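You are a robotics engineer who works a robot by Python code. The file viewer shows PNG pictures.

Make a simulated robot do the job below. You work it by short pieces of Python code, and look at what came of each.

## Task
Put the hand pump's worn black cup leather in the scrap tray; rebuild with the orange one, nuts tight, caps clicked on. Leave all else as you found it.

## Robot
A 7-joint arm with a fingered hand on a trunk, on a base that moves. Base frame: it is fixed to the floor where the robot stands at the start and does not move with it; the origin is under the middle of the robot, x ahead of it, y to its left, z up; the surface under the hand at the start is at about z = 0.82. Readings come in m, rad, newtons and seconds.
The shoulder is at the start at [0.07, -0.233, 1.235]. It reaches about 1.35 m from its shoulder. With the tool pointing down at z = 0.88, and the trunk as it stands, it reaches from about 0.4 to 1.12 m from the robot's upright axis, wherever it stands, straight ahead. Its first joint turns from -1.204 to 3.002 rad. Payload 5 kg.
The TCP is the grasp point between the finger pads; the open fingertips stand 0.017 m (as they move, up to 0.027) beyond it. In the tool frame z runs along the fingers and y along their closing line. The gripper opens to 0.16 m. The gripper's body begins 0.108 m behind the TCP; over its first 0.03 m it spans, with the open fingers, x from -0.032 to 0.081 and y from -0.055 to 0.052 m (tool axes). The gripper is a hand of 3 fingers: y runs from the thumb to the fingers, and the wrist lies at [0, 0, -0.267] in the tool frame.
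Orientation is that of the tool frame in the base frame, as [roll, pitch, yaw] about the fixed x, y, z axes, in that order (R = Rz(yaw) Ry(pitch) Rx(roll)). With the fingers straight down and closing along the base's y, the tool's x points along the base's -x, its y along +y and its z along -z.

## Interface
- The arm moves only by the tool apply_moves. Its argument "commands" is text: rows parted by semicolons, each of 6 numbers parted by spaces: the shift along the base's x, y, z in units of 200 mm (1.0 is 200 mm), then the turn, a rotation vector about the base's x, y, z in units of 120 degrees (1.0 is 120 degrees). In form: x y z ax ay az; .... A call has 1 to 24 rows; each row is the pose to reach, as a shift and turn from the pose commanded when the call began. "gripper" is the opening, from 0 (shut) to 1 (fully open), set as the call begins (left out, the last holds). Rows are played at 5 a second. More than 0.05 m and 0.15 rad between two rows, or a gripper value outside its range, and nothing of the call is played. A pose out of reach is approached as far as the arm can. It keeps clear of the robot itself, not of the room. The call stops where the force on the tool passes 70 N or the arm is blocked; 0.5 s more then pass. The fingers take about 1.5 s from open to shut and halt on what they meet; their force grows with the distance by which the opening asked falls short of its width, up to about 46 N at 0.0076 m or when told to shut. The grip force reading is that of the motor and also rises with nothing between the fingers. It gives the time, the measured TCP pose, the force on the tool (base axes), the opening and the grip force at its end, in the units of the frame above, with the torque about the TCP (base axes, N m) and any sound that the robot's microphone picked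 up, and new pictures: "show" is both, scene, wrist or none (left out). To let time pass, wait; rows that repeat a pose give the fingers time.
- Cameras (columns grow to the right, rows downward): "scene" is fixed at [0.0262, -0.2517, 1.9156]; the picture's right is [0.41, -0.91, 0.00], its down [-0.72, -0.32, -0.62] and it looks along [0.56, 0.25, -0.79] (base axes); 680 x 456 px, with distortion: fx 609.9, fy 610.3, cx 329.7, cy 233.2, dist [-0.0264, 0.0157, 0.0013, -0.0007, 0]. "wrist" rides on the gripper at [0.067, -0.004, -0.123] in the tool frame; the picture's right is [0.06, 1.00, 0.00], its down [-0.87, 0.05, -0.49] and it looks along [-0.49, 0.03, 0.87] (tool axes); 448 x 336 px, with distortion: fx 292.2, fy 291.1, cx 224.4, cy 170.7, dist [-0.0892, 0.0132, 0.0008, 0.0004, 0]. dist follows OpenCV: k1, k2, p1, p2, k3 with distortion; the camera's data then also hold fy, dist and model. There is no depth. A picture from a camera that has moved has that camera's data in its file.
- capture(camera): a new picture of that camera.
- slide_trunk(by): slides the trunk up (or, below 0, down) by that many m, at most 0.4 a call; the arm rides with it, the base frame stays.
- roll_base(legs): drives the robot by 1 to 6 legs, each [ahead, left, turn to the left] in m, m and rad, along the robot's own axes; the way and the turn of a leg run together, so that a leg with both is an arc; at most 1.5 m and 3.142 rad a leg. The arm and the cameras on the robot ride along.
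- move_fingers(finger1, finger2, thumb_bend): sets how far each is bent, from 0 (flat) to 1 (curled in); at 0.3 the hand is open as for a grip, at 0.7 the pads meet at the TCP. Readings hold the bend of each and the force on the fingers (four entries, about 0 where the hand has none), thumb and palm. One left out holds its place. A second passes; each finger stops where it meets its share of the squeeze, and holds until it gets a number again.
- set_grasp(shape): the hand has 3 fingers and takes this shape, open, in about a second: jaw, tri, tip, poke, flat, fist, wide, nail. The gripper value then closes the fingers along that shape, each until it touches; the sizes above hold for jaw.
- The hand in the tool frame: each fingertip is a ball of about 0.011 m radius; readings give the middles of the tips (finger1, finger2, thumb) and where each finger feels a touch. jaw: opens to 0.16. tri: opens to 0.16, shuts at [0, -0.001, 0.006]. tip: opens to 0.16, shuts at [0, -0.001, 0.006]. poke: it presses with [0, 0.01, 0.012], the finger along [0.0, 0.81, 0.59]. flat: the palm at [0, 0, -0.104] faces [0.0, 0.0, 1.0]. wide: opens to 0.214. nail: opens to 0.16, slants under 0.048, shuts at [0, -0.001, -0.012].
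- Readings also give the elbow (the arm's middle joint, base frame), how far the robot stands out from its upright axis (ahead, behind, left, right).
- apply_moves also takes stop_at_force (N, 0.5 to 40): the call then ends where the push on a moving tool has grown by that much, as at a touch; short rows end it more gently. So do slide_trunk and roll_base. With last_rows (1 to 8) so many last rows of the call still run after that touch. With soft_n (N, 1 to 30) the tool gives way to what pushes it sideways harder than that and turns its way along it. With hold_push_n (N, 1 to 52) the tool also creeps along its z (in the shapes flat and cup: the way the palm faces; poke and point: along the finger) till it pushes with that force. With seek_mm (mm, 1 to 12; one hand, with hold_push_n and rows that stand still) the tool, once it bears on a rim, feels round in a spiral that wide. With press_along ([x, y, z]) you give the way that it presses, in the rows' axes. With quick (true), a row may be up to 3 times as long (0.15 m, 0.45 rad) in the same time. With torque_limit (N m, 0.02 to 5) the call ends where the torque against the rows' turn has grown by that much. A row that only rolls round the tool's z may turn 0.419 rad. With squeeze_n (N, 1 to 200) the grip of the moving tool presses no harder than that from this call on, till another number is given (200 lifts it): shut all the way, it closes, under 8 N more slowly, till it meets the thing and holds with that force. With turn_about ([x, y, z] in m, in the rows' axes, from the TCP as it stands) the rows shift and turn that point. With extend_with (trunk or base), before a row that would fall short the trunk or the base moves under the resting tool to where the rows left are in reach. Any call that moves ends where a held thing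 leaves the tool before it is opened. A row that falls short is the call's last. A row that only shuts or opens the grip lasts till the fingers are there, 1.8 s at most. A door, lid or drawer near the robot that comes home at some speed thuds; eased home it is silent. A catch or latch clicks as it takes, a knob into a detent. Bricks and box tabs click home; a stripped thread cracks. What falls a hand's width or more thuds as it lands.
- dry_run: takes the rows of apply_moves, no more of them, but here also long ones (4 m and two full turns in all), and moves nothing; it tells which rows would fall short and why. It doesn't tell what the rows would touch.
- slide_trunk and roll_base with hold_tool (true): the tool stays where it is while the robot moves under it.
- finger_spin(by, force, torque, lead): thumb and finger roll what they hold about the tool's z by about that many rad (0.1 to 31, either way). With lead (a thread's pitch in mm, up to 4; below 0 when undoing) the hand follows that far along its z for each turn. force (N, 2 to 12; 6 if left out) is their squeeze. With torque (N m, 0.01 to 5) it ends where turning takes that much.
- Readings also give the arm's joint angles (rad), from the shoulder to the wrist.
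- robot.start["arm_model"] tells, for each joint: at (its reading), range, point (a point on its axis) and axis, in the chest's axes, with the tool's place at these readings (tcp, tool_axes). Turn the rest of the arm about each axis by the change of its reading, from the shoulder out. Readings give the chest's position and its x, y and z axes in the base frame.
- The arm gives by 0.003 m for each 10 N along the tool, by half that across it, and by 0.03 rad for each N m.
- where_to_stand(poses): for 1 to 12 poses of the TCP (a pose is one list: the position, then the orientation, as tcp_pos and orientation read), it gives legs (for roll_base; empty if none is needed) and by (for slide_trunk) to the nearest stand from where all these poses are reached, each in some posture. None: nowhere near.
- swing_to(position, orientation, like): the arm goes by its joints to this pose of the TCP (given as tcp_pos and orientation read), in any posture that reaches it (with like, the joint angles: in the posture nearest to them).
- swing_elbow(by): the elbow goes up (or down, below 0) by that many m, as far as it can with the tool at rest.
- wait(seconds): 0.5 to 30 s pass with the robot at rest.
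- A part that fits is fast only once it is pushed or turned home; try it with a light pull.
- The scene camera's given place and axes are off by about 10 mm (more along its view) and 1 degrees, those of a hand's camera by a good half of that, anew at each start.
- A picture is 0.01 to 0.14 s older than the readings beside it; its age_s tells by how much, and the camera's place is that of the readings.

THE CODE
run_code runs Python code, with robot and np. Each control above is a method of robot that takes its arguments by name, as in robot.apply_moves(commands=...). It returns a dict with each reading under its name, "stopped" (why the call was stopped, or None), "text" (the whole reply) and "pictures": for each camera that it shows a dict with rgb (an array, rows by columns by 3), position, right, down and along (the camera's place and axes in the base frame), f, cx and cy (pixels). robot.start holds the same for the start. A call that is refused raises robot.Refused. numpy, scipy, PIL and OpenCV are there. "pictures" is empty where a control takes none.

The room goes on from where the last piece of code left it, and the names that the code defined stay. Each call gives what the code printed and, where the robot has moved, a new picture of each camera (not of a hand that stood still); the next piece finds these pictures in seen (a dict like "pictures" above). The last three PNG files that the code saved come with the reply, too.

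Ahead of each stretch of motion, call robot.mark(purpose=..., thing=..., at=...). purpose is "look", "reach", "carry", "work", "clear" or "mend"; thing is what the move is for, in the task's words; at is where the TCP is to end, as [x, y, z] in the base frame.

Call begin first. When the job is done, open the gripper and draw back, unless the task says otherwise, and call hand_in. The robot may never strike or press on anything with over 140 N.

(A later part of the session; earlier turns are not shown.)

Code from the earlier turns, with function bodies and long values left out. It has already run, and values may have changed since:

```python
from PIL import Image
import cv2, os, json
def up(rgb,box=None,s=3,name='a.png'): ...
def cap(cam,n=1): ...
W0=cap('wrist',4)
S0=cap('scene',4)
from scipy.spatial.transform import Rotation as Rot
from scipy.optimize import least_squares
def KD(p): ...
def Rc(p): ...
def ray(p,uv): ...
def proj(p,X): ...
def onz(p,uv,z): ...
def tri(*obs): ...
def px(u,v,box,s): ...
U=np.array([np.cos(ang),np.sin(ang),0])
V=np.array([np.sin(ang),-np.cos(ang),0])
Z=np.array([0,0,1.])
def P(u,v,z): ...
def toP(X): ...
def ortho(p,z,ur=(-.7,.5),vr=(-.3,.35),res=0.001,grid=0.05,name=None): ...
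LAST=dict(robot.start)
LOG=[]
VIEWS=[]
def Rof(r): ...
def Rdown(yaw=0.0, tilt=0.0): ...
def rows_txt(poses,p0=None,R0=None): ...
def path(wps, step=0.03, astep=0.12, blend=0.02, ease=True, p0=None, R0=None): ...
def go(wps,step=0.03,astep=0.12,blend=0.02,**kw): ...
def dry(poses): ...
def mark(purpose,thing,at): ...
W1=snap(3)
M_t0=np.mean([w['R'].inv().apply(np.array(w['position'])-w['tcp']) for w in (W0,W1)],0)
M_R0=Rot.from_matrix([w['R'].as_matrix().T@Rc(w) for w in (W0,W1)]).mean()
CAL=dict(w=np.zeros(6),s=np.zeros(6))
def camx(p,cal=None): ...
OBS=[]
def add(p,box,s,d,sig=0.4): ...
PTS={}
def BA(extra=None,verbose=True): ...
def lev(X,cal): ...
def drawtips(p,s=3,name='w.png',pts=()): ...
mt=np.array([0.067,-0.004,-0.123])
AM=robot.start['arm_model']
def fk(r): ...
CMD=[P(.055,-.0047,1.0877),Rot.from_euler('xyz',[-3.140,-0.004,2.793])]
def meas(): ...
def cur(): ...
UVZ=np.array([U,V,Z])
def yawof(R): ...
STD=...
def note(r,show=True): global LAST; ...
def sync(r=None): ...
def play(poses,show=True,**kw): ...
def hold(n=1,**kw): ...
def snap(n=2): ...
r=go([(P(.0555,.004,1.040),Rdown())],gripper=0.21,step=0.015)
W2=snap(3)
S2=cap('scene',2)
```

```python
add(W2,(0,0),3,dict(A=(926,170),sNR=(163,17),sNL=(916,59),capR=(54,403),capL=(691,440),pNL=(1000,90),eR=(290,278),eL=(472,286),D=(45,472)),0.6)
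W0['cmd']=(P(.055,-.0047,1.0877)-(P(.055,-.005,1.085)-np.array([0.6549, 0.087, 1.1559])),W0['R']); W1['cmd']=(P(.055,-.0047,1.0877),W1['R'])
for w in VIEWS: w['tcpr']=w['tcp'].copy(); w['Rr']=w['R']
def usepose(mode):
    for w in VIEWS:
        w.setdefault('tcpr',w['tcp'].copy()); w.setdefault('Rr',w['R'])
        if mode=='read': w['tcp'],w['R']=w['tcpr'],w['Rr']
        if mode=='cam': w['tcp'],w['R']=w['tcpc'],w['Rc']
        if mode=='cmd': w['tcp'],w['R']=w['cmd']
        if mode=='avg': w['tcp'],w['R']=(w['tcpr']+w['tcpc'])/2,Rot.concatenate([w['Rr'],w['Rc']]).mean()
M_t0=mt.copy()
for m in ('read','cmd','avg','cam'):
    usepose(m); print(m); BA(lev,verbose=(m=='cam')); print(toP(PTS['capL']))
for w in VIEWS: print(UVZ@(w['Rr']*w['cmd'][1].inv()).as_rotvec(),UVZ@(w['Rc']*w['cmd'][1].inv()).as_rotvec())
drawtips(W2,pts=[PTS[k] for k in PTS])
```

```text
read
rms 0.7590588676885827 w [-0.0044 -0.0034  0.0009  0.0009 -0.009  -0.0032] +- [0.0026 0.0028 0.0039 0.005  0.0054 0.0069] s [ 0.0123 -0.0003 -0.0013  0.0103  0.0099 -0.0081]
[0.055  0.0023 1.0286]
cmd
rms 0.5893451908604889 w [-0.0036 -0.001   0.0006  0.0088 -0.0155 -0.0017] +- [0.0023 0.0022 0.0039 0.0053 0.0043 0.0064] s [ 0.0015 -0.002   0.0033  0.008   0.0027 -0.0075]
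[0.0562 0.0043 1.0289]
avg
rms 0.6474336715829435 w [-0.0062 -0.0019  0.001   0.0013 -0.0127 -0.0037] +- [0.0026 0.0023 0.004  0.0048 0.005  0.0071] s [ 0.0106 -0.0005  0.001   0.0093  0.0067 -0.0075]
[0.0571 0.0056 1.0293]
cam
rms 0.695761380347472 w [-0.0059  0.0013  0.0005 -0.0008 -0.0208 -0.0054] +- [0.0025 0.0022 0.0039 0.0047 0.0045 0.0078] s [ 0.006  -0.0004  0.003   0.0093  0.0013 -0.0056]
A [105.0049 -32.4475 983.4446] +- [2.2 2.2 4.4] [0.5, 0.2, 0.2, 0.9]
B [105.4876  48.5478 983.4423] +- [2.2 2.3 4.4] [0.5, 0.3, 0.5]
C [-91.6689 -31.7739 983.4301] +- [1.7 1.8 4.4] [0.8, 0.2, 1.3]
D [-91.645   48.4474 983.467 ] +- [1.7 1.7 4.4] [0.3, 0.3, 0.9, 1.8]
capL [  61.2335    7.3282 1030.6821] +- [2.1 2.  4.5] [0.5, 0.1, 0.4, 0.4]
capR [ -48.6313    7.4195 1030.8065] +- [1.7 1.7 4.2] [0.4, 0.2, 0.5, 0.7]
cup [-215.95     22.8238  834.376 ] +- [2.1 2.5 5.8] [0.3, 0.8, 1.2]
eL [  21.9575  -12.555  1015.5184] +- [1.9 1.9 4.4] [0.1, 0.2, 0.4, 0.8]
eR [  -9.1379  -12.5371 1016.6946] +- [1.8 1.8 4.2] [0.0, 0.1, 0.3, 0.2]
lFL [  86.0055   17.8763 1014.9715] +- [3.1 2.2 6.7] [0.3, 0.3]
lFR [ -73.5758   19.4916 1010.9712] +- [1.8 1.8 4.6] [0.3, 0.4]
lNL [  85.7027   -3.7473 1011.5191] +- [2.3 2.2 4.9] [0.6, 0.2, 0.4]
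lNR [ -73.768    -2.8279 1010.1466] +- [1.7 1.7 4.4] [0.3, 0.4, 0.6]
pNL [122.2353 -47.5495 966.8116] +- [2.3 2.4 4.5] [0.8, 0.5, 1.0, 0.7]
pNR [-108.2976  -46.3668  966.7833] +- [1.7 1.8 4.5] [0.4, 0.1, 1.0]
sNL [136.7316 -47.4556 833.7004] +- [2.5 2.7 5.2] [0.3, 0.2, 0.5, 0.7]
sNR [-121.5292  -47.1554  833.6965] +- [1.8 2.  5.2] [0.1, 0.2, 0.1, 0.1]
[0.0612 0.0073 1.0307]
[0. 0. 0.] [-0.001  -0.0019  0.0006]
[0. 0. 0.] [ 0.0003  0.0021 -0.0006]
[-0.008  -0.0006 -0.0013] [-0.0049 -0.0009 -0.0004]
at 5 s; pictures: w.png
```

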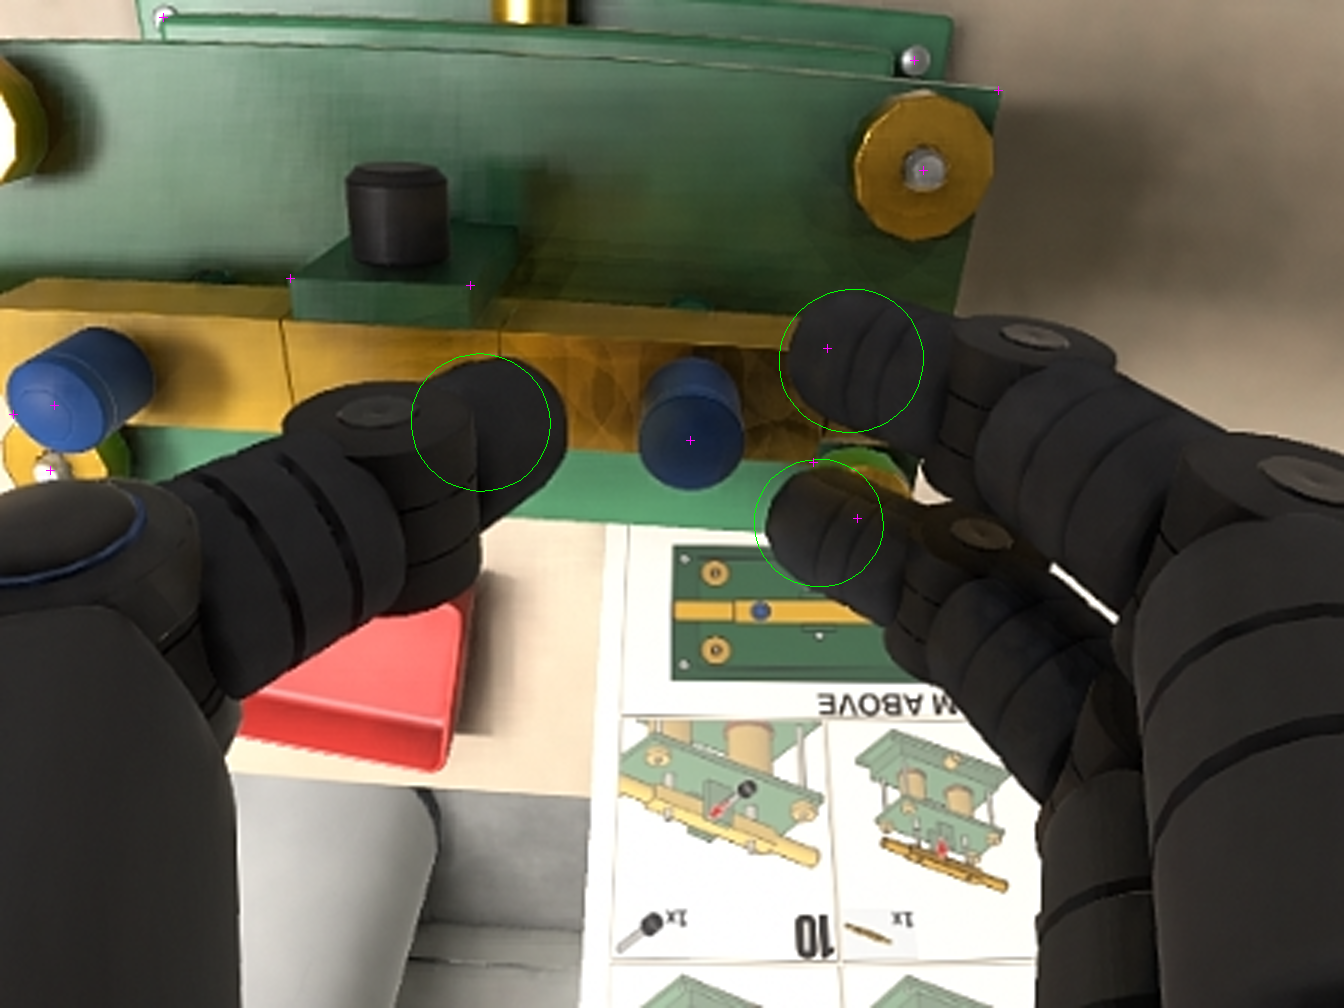

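```python
TIPOBS=[]
for w,uvs in ((W2,[(860,361),(829,527),(499,425)]),(W1,[(887,363),(856,532),(457,422)]),(W0,[(1248,386),(1184,549),(116,402)])):
    for t,uv in zip(w['tips'],uvs): TIPOBS.append((t,np.array(px(*uv,(0,0),3))))
def toolcam(cal=None):
    q=dict(W0); q['tcp']=np.zeros(3); q['R']=Rot.identity(); return camx(q,cal)
def ex(X,cal):
    uv=proj(toolcam(cal),[t for t,_ in TIPOBS]); d=uv-np.array([o for _,o in TIPOBS])
    d=d.reshape(-1,3,2); m=(d[:,0]+d[:,1])/4+d[:,2]/2
    return np.r_[lev(X,cal),(m/1.5).ravel()]
def BA(extra=None,verbose=True,sp=.0005,sr=.003):
    names=sorted({o[1] for o in OBS if sum(x[1]==o[1] for x in OBS)>1})
    X0=[PTS[n] if n in PTS else tri(*[(camx(o[0]),o[2]) for o in OBS if o[1]==n])[0] for n in names]
    vs=list({id(o[0]):o[0] for o in OBS}.values()); wv=[v for v in vs if 'tcp' in v]; wid=[id(a) for a in wv]
    for v in wv: v['tcp'],v['R']=v['cmd']
    grp=[(v,[o for o in OBS if o[0] is v and o[1] in names]) for v in vs]
    def f(x):
        cal=dict(w=x[:6],s=x[6:12]); X=dict(zip(names,x[12:12+3*len(names)].reshape(-1,3))); dv=x[12+3*len(names):].reshape(-1,6)
        res=[x[:3]/.004,x[3:6]/.007,x[6:9]/.01,x[9:12]/.015,(dv[:,:3]/sp).ravel(),(dv[:,3:]/sr).ravel()]
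        for v,oo in grp:
            if not oo: continue
            vv=v
            if 'tcp' in v:
                d=dv[wid.index(id(v))]; vv=dict(v); vv['tcp']=v['tcp']+d[:3]; vv['R']=Rot.from_rotvec(d[3:])*v['R']
            uv=np.atleast_2d(proj(camx(vv,cal),[X[o[1]] for o in oo]))
            res.append(((uv-np.array([o[2] for o in oo]))/np.array([o[3] for o in oo])[:,None]).ravel())
        if extra: res.append(extra(X,cal))
        return np.concatenate(res)
    x0=np.r_[CAL['w'],CAL['s'],np.ravel(X0),np.zeros(6*len(wv))]
    s=least_squares(f,x0,loss='soft_l1',x_scale=0.001,max_nfev=60)
    CAL['w']=s.x[:6];CAL['s']=s.x[6:12]; PTS.update(zip(names,s.x[12:12+3*len(names)].reshape(-1,3)))
    for v,d in zip(wv,s.x[12+3*len(names):].reshape(-1,6)):
        v['tcp']=v['tcp']+d[:3]; v['R']=Rot.from_rotvec(d[3:])*v['R']; v['d']=d
    sd=np.sqrt(np.diag(np.linalg.inv(s.jac.T@s.jac)))
    print('rms %.2f'%np.sqrt(np.mean(s.fun**2)),'w',CAL['w'],'+-',sd[:6],'s',CAL['s'])
    if verbose:
        for v in wv: print('  view',(UVZ@v['d'][:3]*1000).round(1),(UVZ@v['d'][3:]).round(4))
        for i,n in enumerate(names): print(n,(toP(PTS[n])*1000).round(1),'+-',(sd[12+3*i:15+3*i]*1000).round(1),[round(float(np.linalg.norm(proj(camx(o[0]),PTS[n])-o[2])),1) for o in OBS if o[1]==n])
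BA(ex)
c=toP(PTS['capL'])
tgt=P(c[0]-.003,c[1],1.020)
r=go([(P(c[0]-.003,c[1],1.035),None),(tgt,None)],step=0.003,blend=0,stop_at_force=2.0)
```

```text
rms 0.56 w [-0.005   0.0005 -0.0029  0.0109 -0.0156  0.0003] +- [0.002  0.001  0.0039 0.0063 0.0053 0.0061] s [ 0.0018 -0.0009  0.0039  0.0086  0.0006 -0.0085]
  view [-0.1  0.2 -0.1] [-0.0003  0.0005 -0.0017]
  view [ 0.1 -0.1  0.5] [ 0.0009 -0.0012  0.0003]
  view [ 0.  -0.1 -0.3] [-0.0013 -0.0005  0.0012]
A [100.3 -34.6 986.7] +- [1.9 1.2 4.1] [0.4, 0.3, 0.2, 0.2]
B [100.3  45.8 986.7] +- [2.1 1.1 4.1] [0.5, 0.2, 0.3]
C [-96.6 -34.7 986.7] +- [1.9 1.5 4.1] [0.4, 0.2, 0.6]
D [-96.8  45.6 986.7] +- [2.  1.5 4.1] [0.1, 0.4, 0.3, 0.9]
capL [  57.3    5.8 1031.8] +- [2.  0.8 4.4] [0.5, 0.1, 0.3, 0.3]
capR [ -53.2    5.4 1032.9] +- [1.8 1.1 4. ] [0.1, 0.2, 0.4, 0.5]
cup [-221.3   17.7  841.9] +- [2.5 2.9 5.4] [0.1, 0.8, 0.7]
eL [  17.8  -14.5 1017.3] +- [1.8 0.9 4.2] [0.2, 0.2, 0.3, 0.6]
eR [ -13.4  -14.6 1018.7] +- [1.8 1.  4.1] [0.2, 0.1, 0.1, 0.3]
lFL [  82.    16.3 1016. ] +- [2.8 0.9 5.9] [0.2, 0.1]
lFR [ -78.3   16.8 1014. ] +- [2.1 1.5 4.5] [0.1, 0.5]
lNL [  81.7   -5.5 1013.1] +- [2.  1.  4.6] [0.5, 0.1, 0.2]
lNR [ -78.4   -5.5 1013.2] +- [1.9 1.3 4.1] [0.3, 0.3, 0.3]
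pNL [116.9 -49.7 970.6] +- [2.  1.4 4.2] [0.9, 0.4, 0.5, 0.1]
pNR [-113.1  -49.6  970.6] +- [1.9 1.6 4.2] [0.2, 0.1, 0.3]
sNL [129.6 -50.3 839.8] +- [2.3 2.2 5. ] [0.2, 0.2, 0.5, 0.7]
sNR [-126.9  -51.3  839.8] +- [2.1 2.1 5. ] [0.3, 0.3, 0.6, 0.2]
t=6.3 P [  53.5    3.8 1029.5] cmd [  53.5    3.8 1029.5] yaw -0.1 dR [0. 0. 0.] F [-0.2 -1.1  1.6] T [-0.01  0.01  0.01] op 0.0327 ff 0.1 [0.8, 0.1, 0.1, 0.0, 0.1, 0.1] | stop: stopped in row 6: the force on the tool changed by as much as was asked; the commanded pose now lies on the row's line, as far along as the tool got
    ['touch: [[0.0091, 0.0256, 0.0183], -, -]', "joints allow a turn about the tool's z of: [1.047, -5.061]", "stopped in row 6: the force on the tool changed by as much as was asked; the commanded pose now lies on the row's line, as far along as the tool got"]
at 6 s; pictures: scene, wrist
```

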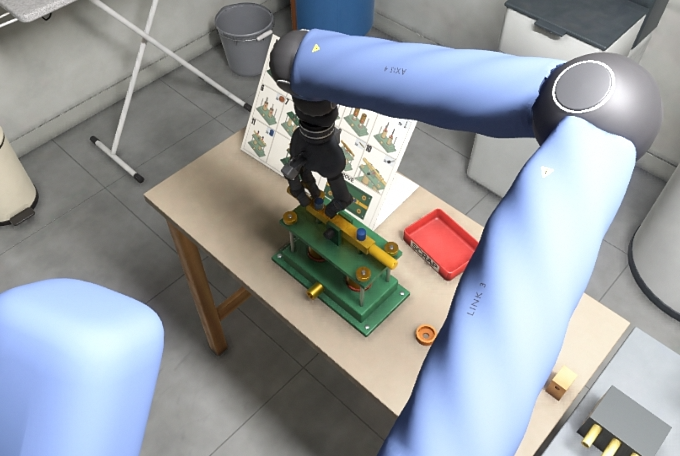

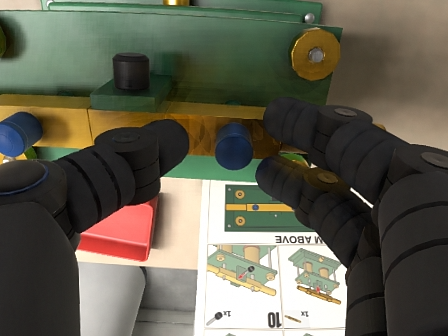

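```python
def sync_line(poses,start,r):
    pm=np.array(r['tcp_pos']); best=None; pr=[start]+list(poses)
    for (a,Ra),(b,Rb) in zip(pr[:-1],pr[1:]):
        d=b-a; L=d@d
        s=np.clip((pm-a)@d/L,0,1) if L>1e-12 else 0; q=a+s*d; e=np.linalg.norm(pm-q)
        if best is None or e<best[0]: best=(e,q,Rot.from_rotvec((Rb*Ra.inv()).as_rotvec()*s)*Ra)
    CMD[0],CMD[1]=best[1],best[2]
def play(poses,show=True,**kw):
    r=None
    for i in range(0,len(poses),24):
        ch=poses[i:i+24]; st=cur()
        r=robot.apply_moves(commands=rows_txt(ch),**kw)
        CMD[0],CMD[1]=np.array(ch[-1][0],float),ch[-1][1]
        if r['stopped']:
            if "row's line" in r['stopped']: sync_line(ch,st,r)
            else: sync(r)
        elif kw.get('hold_push_n') or kw.get('soft_n'): sync(r)
        note(r,show); kw.pop('gripper',None)
        if r['stopped']: break
    return r
CMD[0]=P(c[0]-.003,c[1],1.0295); CMD[1]=Rdown()
W3=snap(3); W3['tcp'],W3['R']=W3['cmd']; drawtips(W3,pts=[PTS[k] for k in PTS]); print(LAST['fingertips'])
```

```text
cam-tcp [  54.4    6.1 1029.3]
[[0.0148, 0.0275, 0.0052], [-0.0149, 0.027, 0.0057], [0.0005, -0.0297, 0.0049]]
at 6 s; pictures: w.png
```

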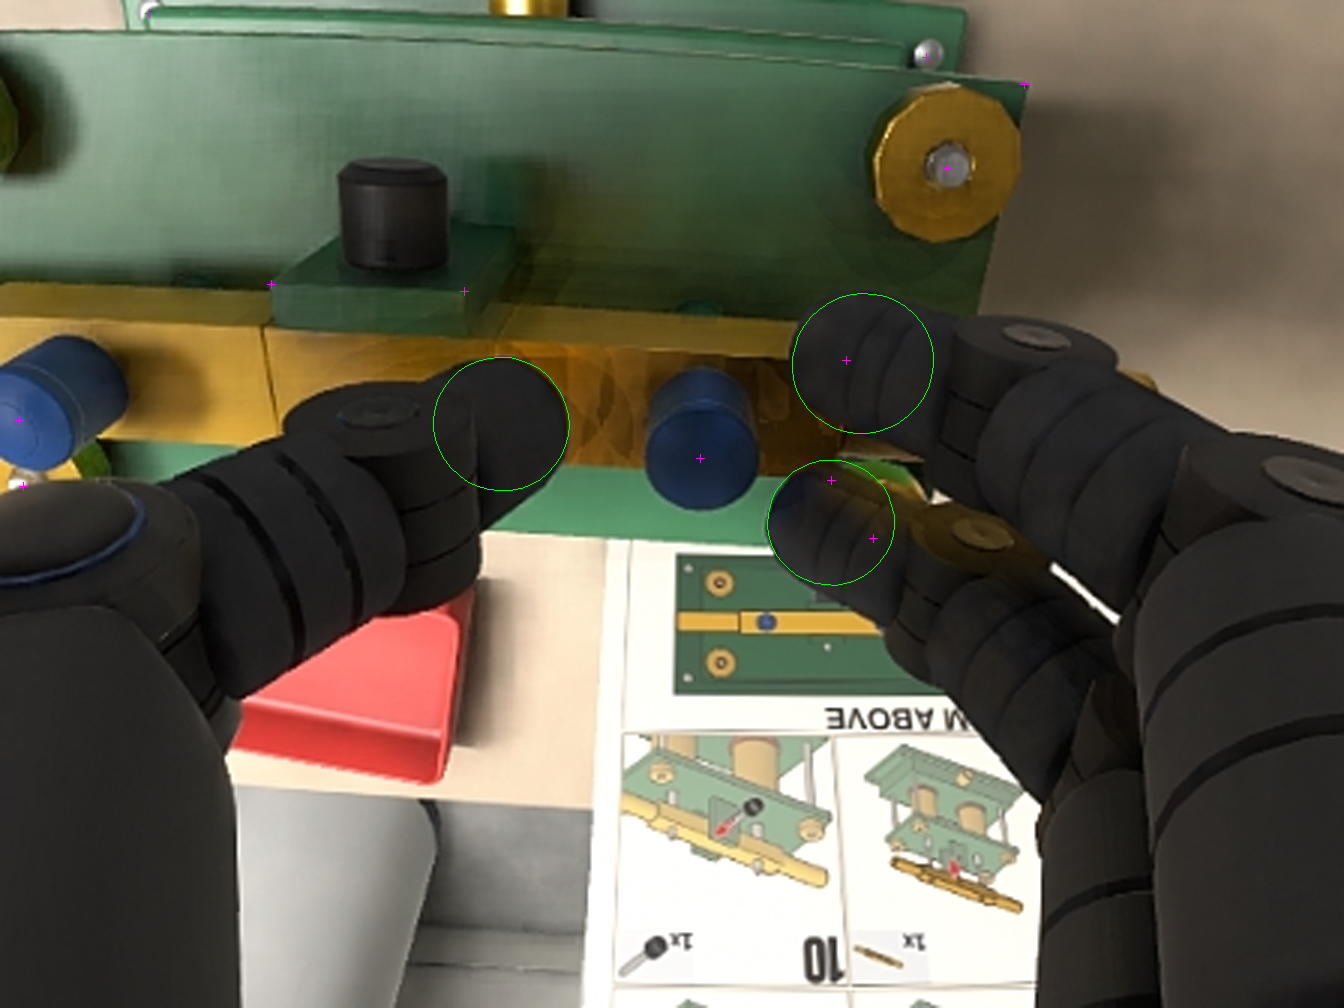

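```python
mark('work','left blue cap',P(c[0]-.003,c[1],1.06))
r=play([(P(c[0]-.003,c[1],1.0305),Rdown())],gripper=0.0,squeeze_n=25); print(r['fingertips'],r['bend'])
p=snap(2); p['tcp'],p['R']=p['cmd']; drawtips(p,pts=[PTS['capL']])
```

```text
t=7.0 P [  55.2    4.9 1030.3] cmd [  54.3    5.8 1030.5] yaw -0.0 dR [-0.006 -0.004 -0.   ] F [-0.   0.9  0.8] T [-0.01 -0.01  0.01] op 0.0167 ff 0.1 [0.0, 0.1, 0.1, 0.1, 0.0, 0.0] | stop: None
    ["joints allow a turn about the tool's z of: [1.047, -5.061]"]
[[0.0156, 0.0187, 0.0063], [-0.0154, 0.0191, 0.006], [0.0001, -0.0208, 0.0047]] [0.66, 0.66, 0.66]
   cam-tcp [  55.9    6.9 1031.2]
at 7 s; pictures: scene, wrist, w.png
```

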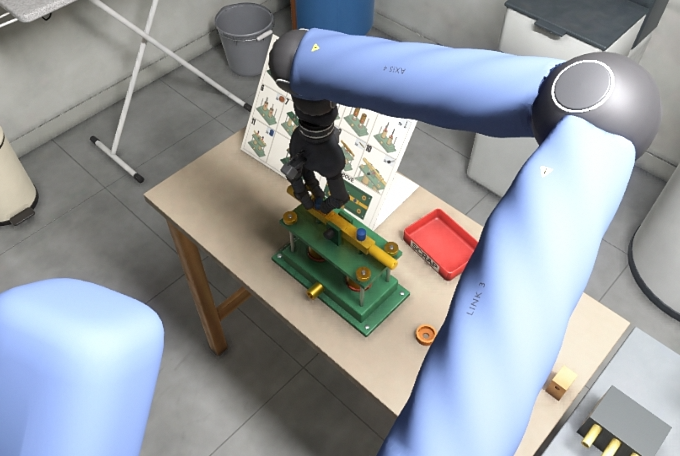

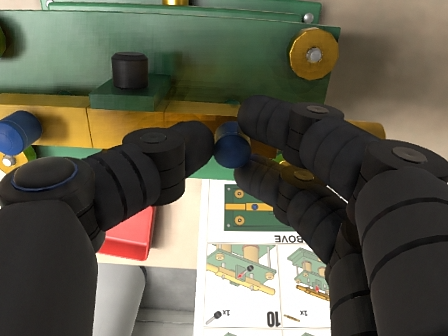

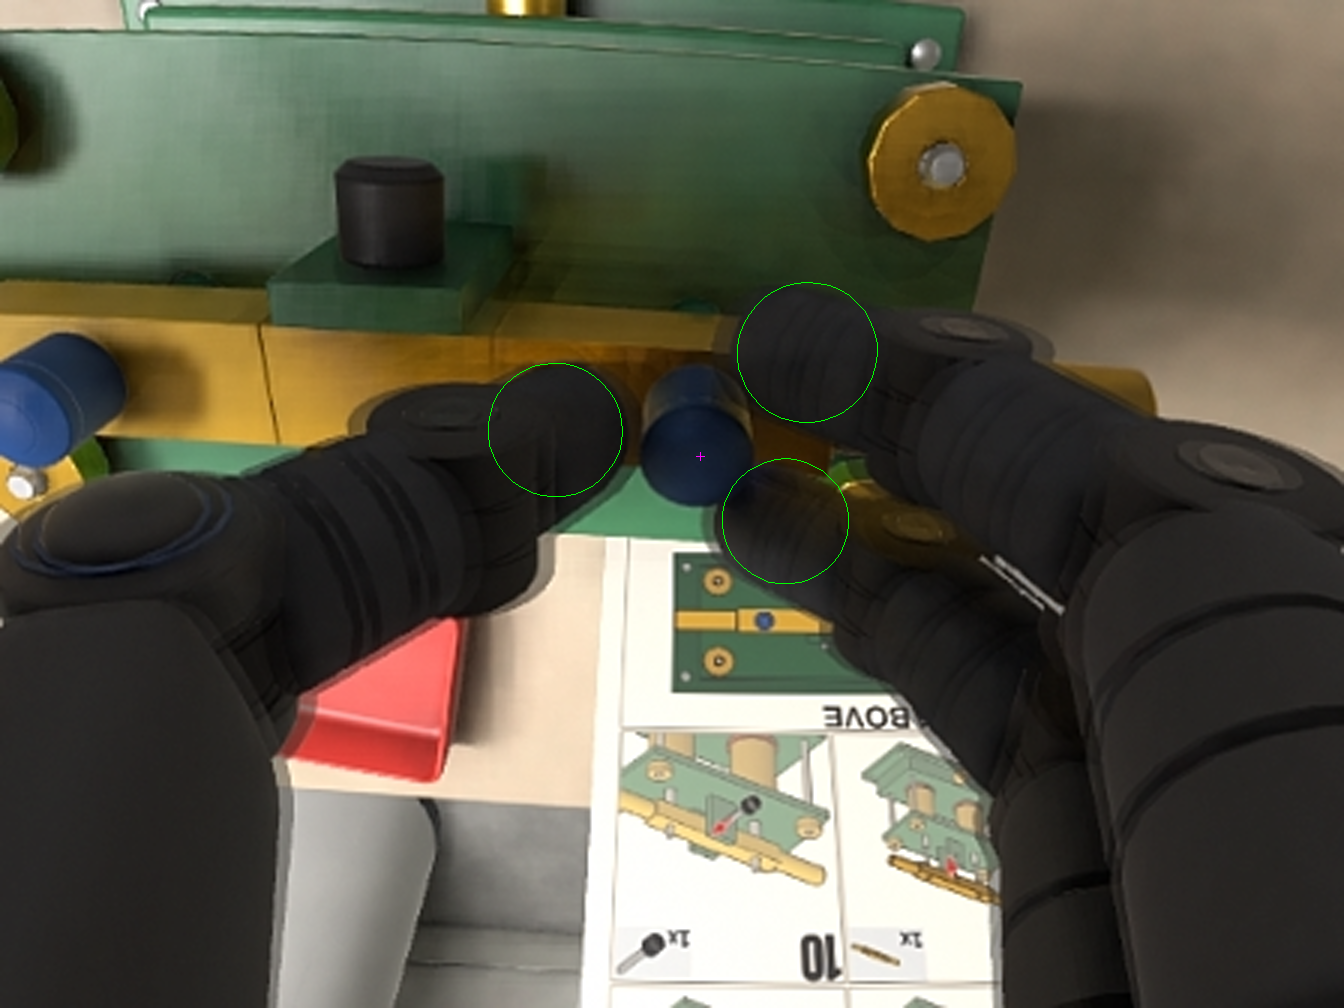

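```python
VIEWS.pop()
r=hold(3); print(r['fingertips'],r['bend'])
p=snap(2); p['tcp'],p['R']=p['cmd']; drawtips(p,pts=[PTS['capL']])
```

```text
t=8.6 P [  54.8    4.4 1028.5] cmd [  54.3    5.8 1030.5] yaw -0.0 dR [-0.006 -0.004 -0.   ] F [-0.6 -0.1 -0.4] T [-0.02  0.02 -0.01] op 0.0037 ff 22.2 [7.2, 12.8, 0.0, 0.0, 17.6, 0.0] | stop: None
    ['mean force: [-0.07, -0.57, 0.14]', 'touch: [[0.007, 0.0069, 0.0037], [-0.0093, 0.0107, 0.0045], [-0.0024, -0.0029, 0.0043]]', "joints allow a turn about the tool's z of: [1.047, -5.061]"]
[[0.0157, 0.0077, 0.0055], [-0.0151, 0.0138, 0.0064], [0.0003, -0.0124, 0.0041]] [0.71, 0.68, 0.69]
   cam-tcp [  53.7    5.8 1029.1]
at 9 s; pictures: scene, wrist, w.png
```

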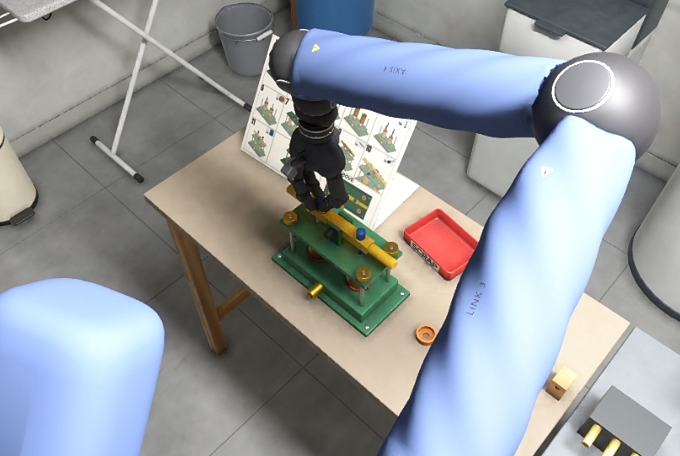

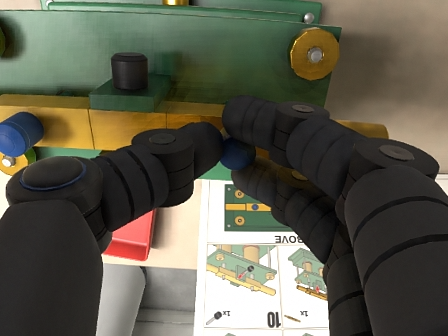

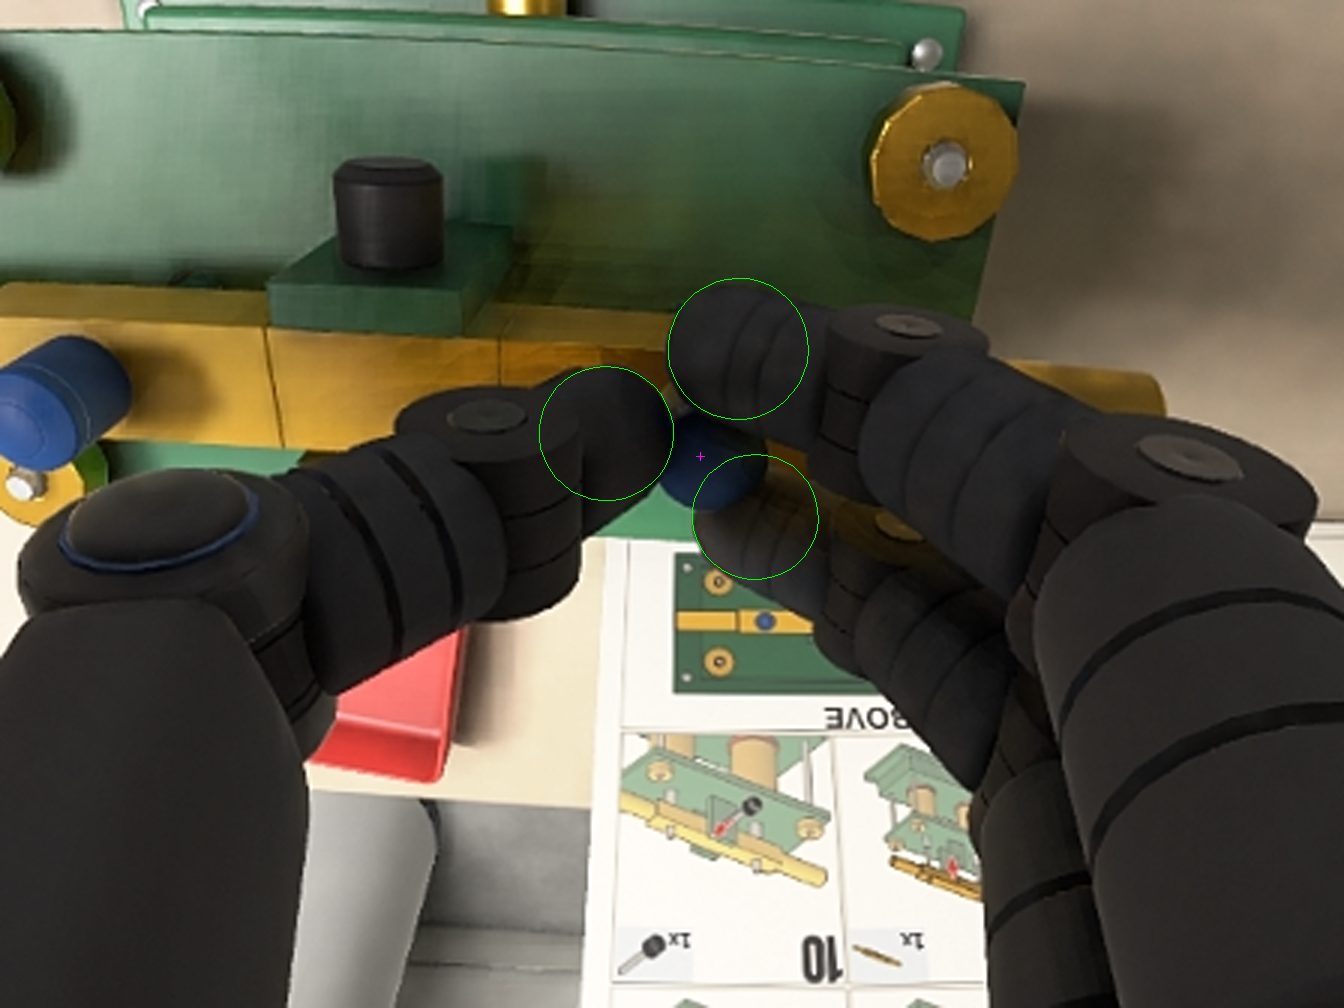

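```python
p0=CMD[0].copy()
r=go([(p0+[0,0,.012],None)],step=0.002,stop_at_force=22); print(r['fingertips'])
p=cap('wrist',2); up(p['rgb'],None,3,'w.png'); up(cap('scene',2)['rgb'],(265,150,400,290),7,'s.png')
```

```text
t=10.9 P [  54.6    4.3 1042.5] cmd [  54.6    4.3 1042.5] yaw -0.0 dR [0. 0. 0.] F [-0.1  0.6 -0.3] T [-0.03 -0.01  0.04] op 0.0 ff 12.9 [0.0, 0.0, 0.1, 0.1, 0.0, 0.0] | stop: stopped in row 8: the held thing left the tool; the commanded pose is now the measured one
    ["joints allow a turn about the tool's z of: [1.047, -5.061]", 'heard: pop', 'stopped in row 8: the held thing left the tool; the commanded pose is now the measured one']
[[0.0143, 0.0003, 0.0023], [-0.0153, 0.0073, 0.0042], [-0.0001, -0.0034, 0.0024]]
at 11 s; pictures: scene, wrist, w.png, s.png
```

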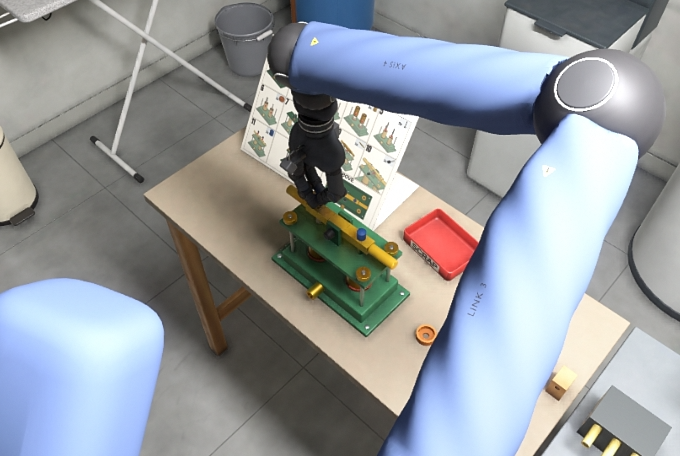

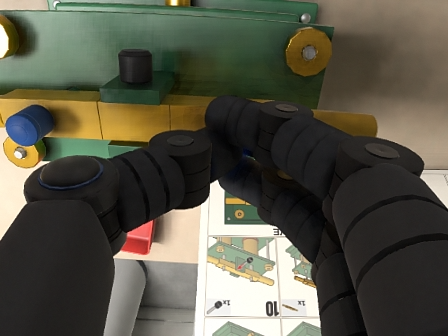

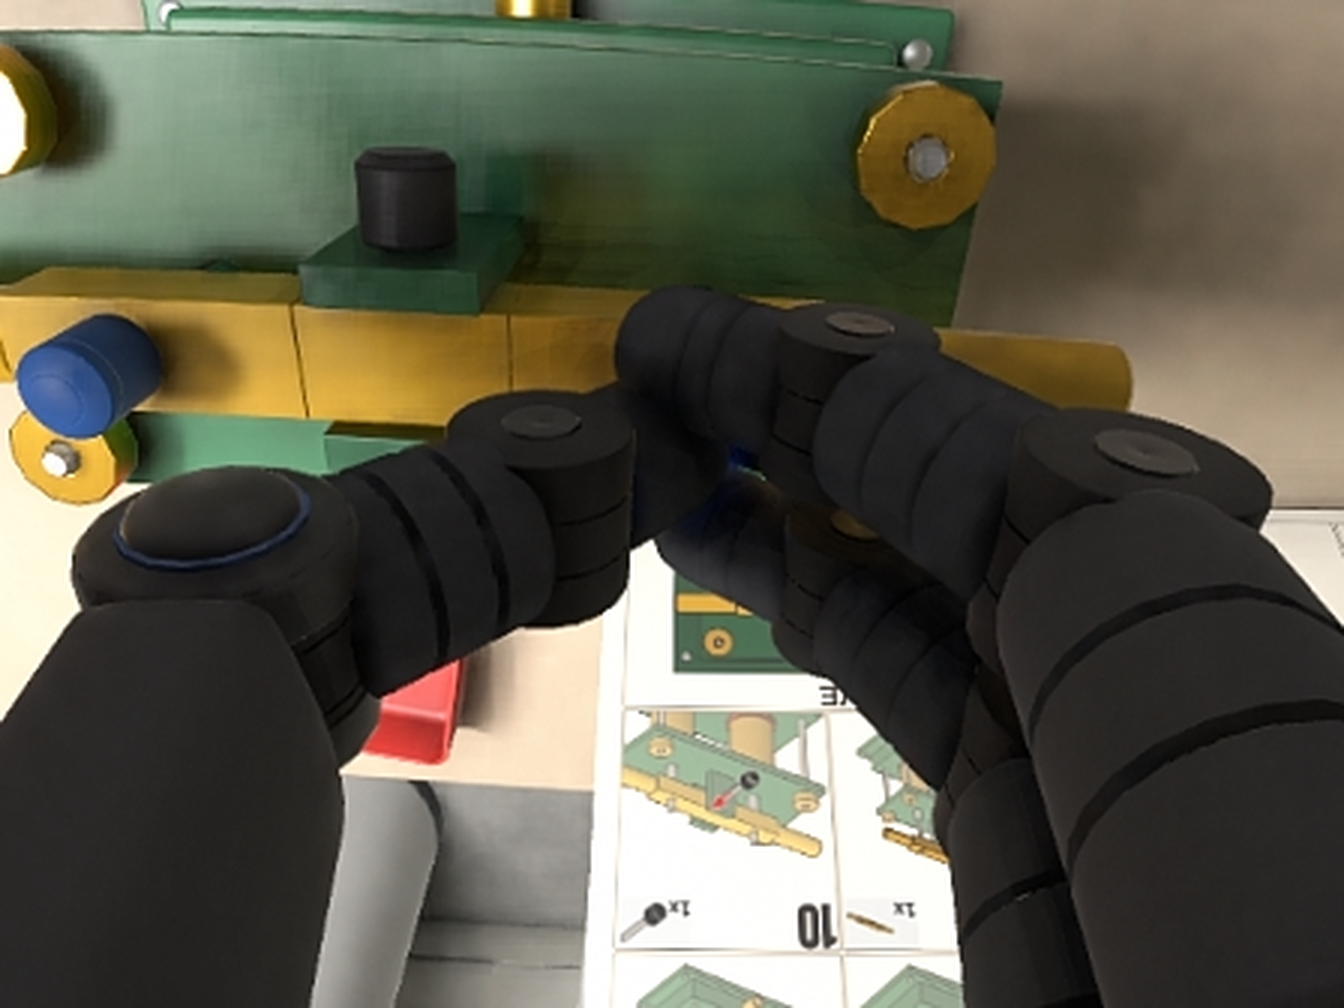

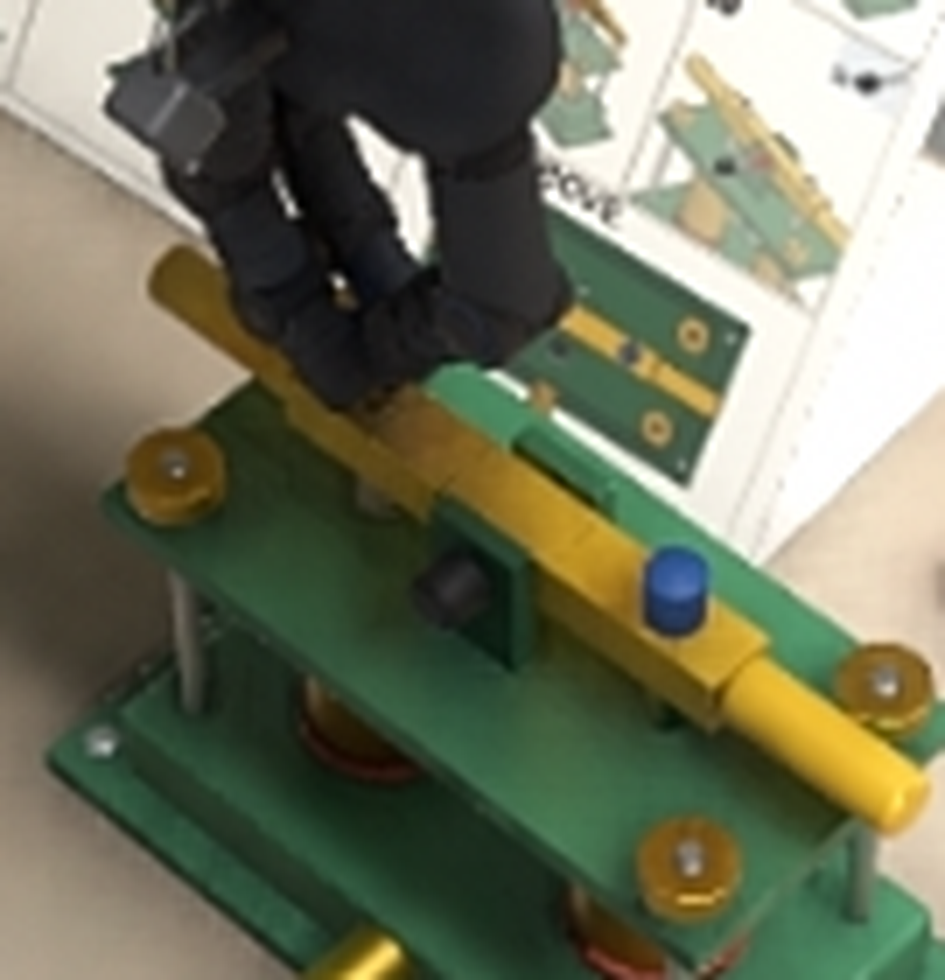

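```python
mark('mend','left blue cap',CMD[0])
CMD[0]=P(c[0]-.003,c[1]-.0005,1.0425); CMD[1]=Rof(LAST)
r=hold(1,gripper=0.2); print(r['fingertips'])
p=snap(2); p['tcp'],p['R']=p['cmd']; drawtips(p,pts=[PTS['capL'],PTS['A'],PTS['capR']]); up(cap('scene',2)['rgb'],(265,150,400,290),7,'s.png')
```

```text
t=11.8 P [  54.7    4.2 1042.3] cmd [  54.3    5.3 1042.5] yaw -0.0 dR [0. 0. 0.] F [-0.1 -0.8  0.7] T [0.02 0.02 0.01] op 0.0314 ff 0.0 [0.1, 0.1, 0.0, 0.0, 0.0, 0.1] | stop: None
    ['mean force: [0.08, -0.18, -0.12]', "joints allow a turn about the tool's z of: [1.047, -5.061]"]
[[0.0148, 0.0263, 0.0062], [-0.0153, 0.0265, 0.0064], [0.0005, -0.0281, 0.0052]]
   cam-tcp [  53.7    5.9 1042.7]
at 12 s; pictures: scene, wrist, w.png, s.png
```

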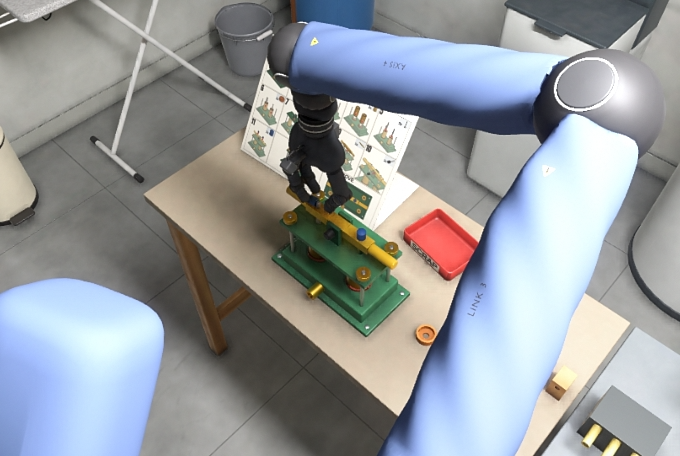

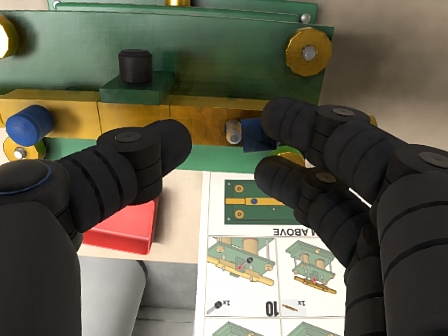

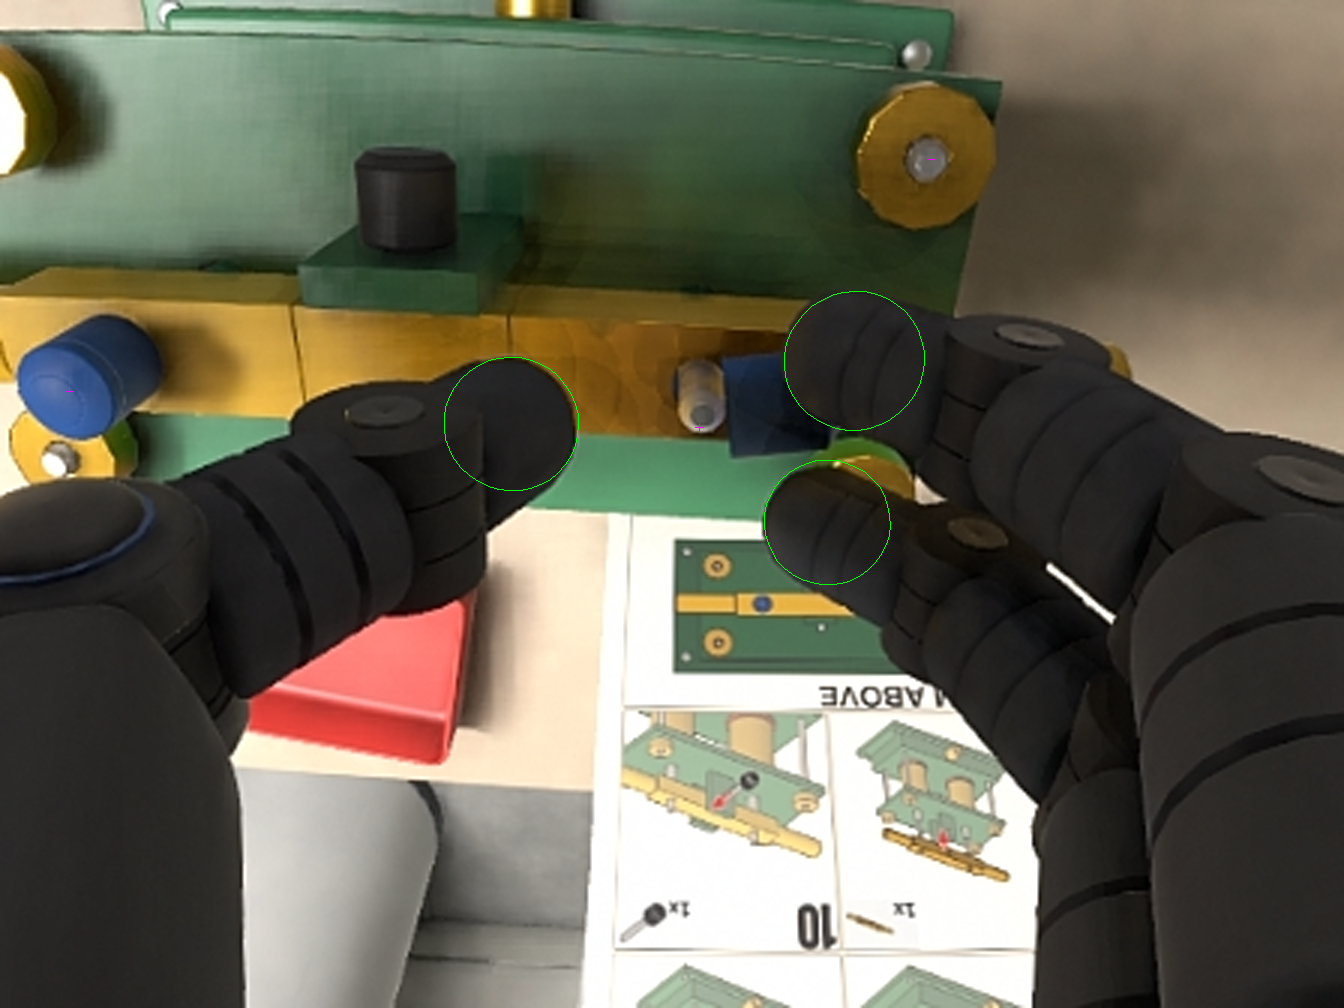

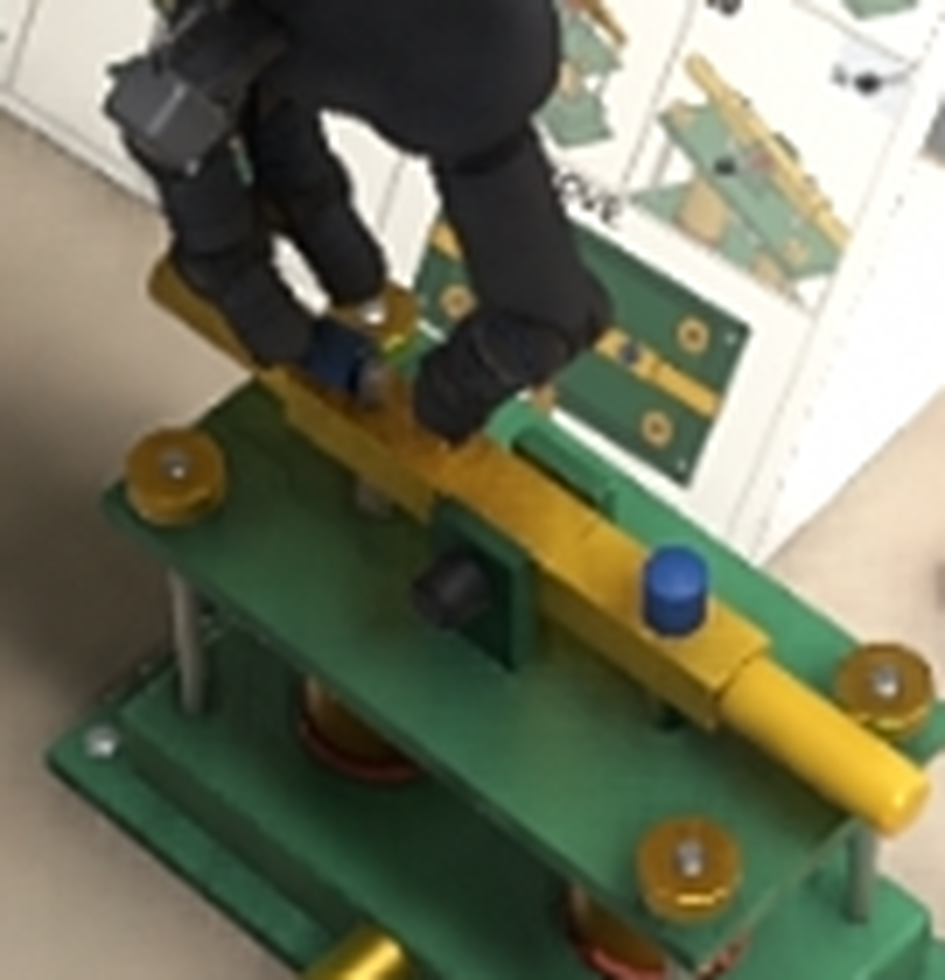

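```python
W4=p
def enh(rgb,g=0.55): return (255*(np.asarray(rgb)/255.)**g).astype(np.uint8)
q=cap('wrist',6); print(np.abs(q['rgb'].astype(int)-W4['rgb']).max()); W4['rgb']=q['rgb']
up(enh(W4['rgb']),(200,90,320,190),10,'w.png')
S4=cap('scene',6); up(enh(S4['rgb']),(290,180,340,225),20,'s.png')
```

```text
6
at 12 s; pictures: w.png, s.png
```

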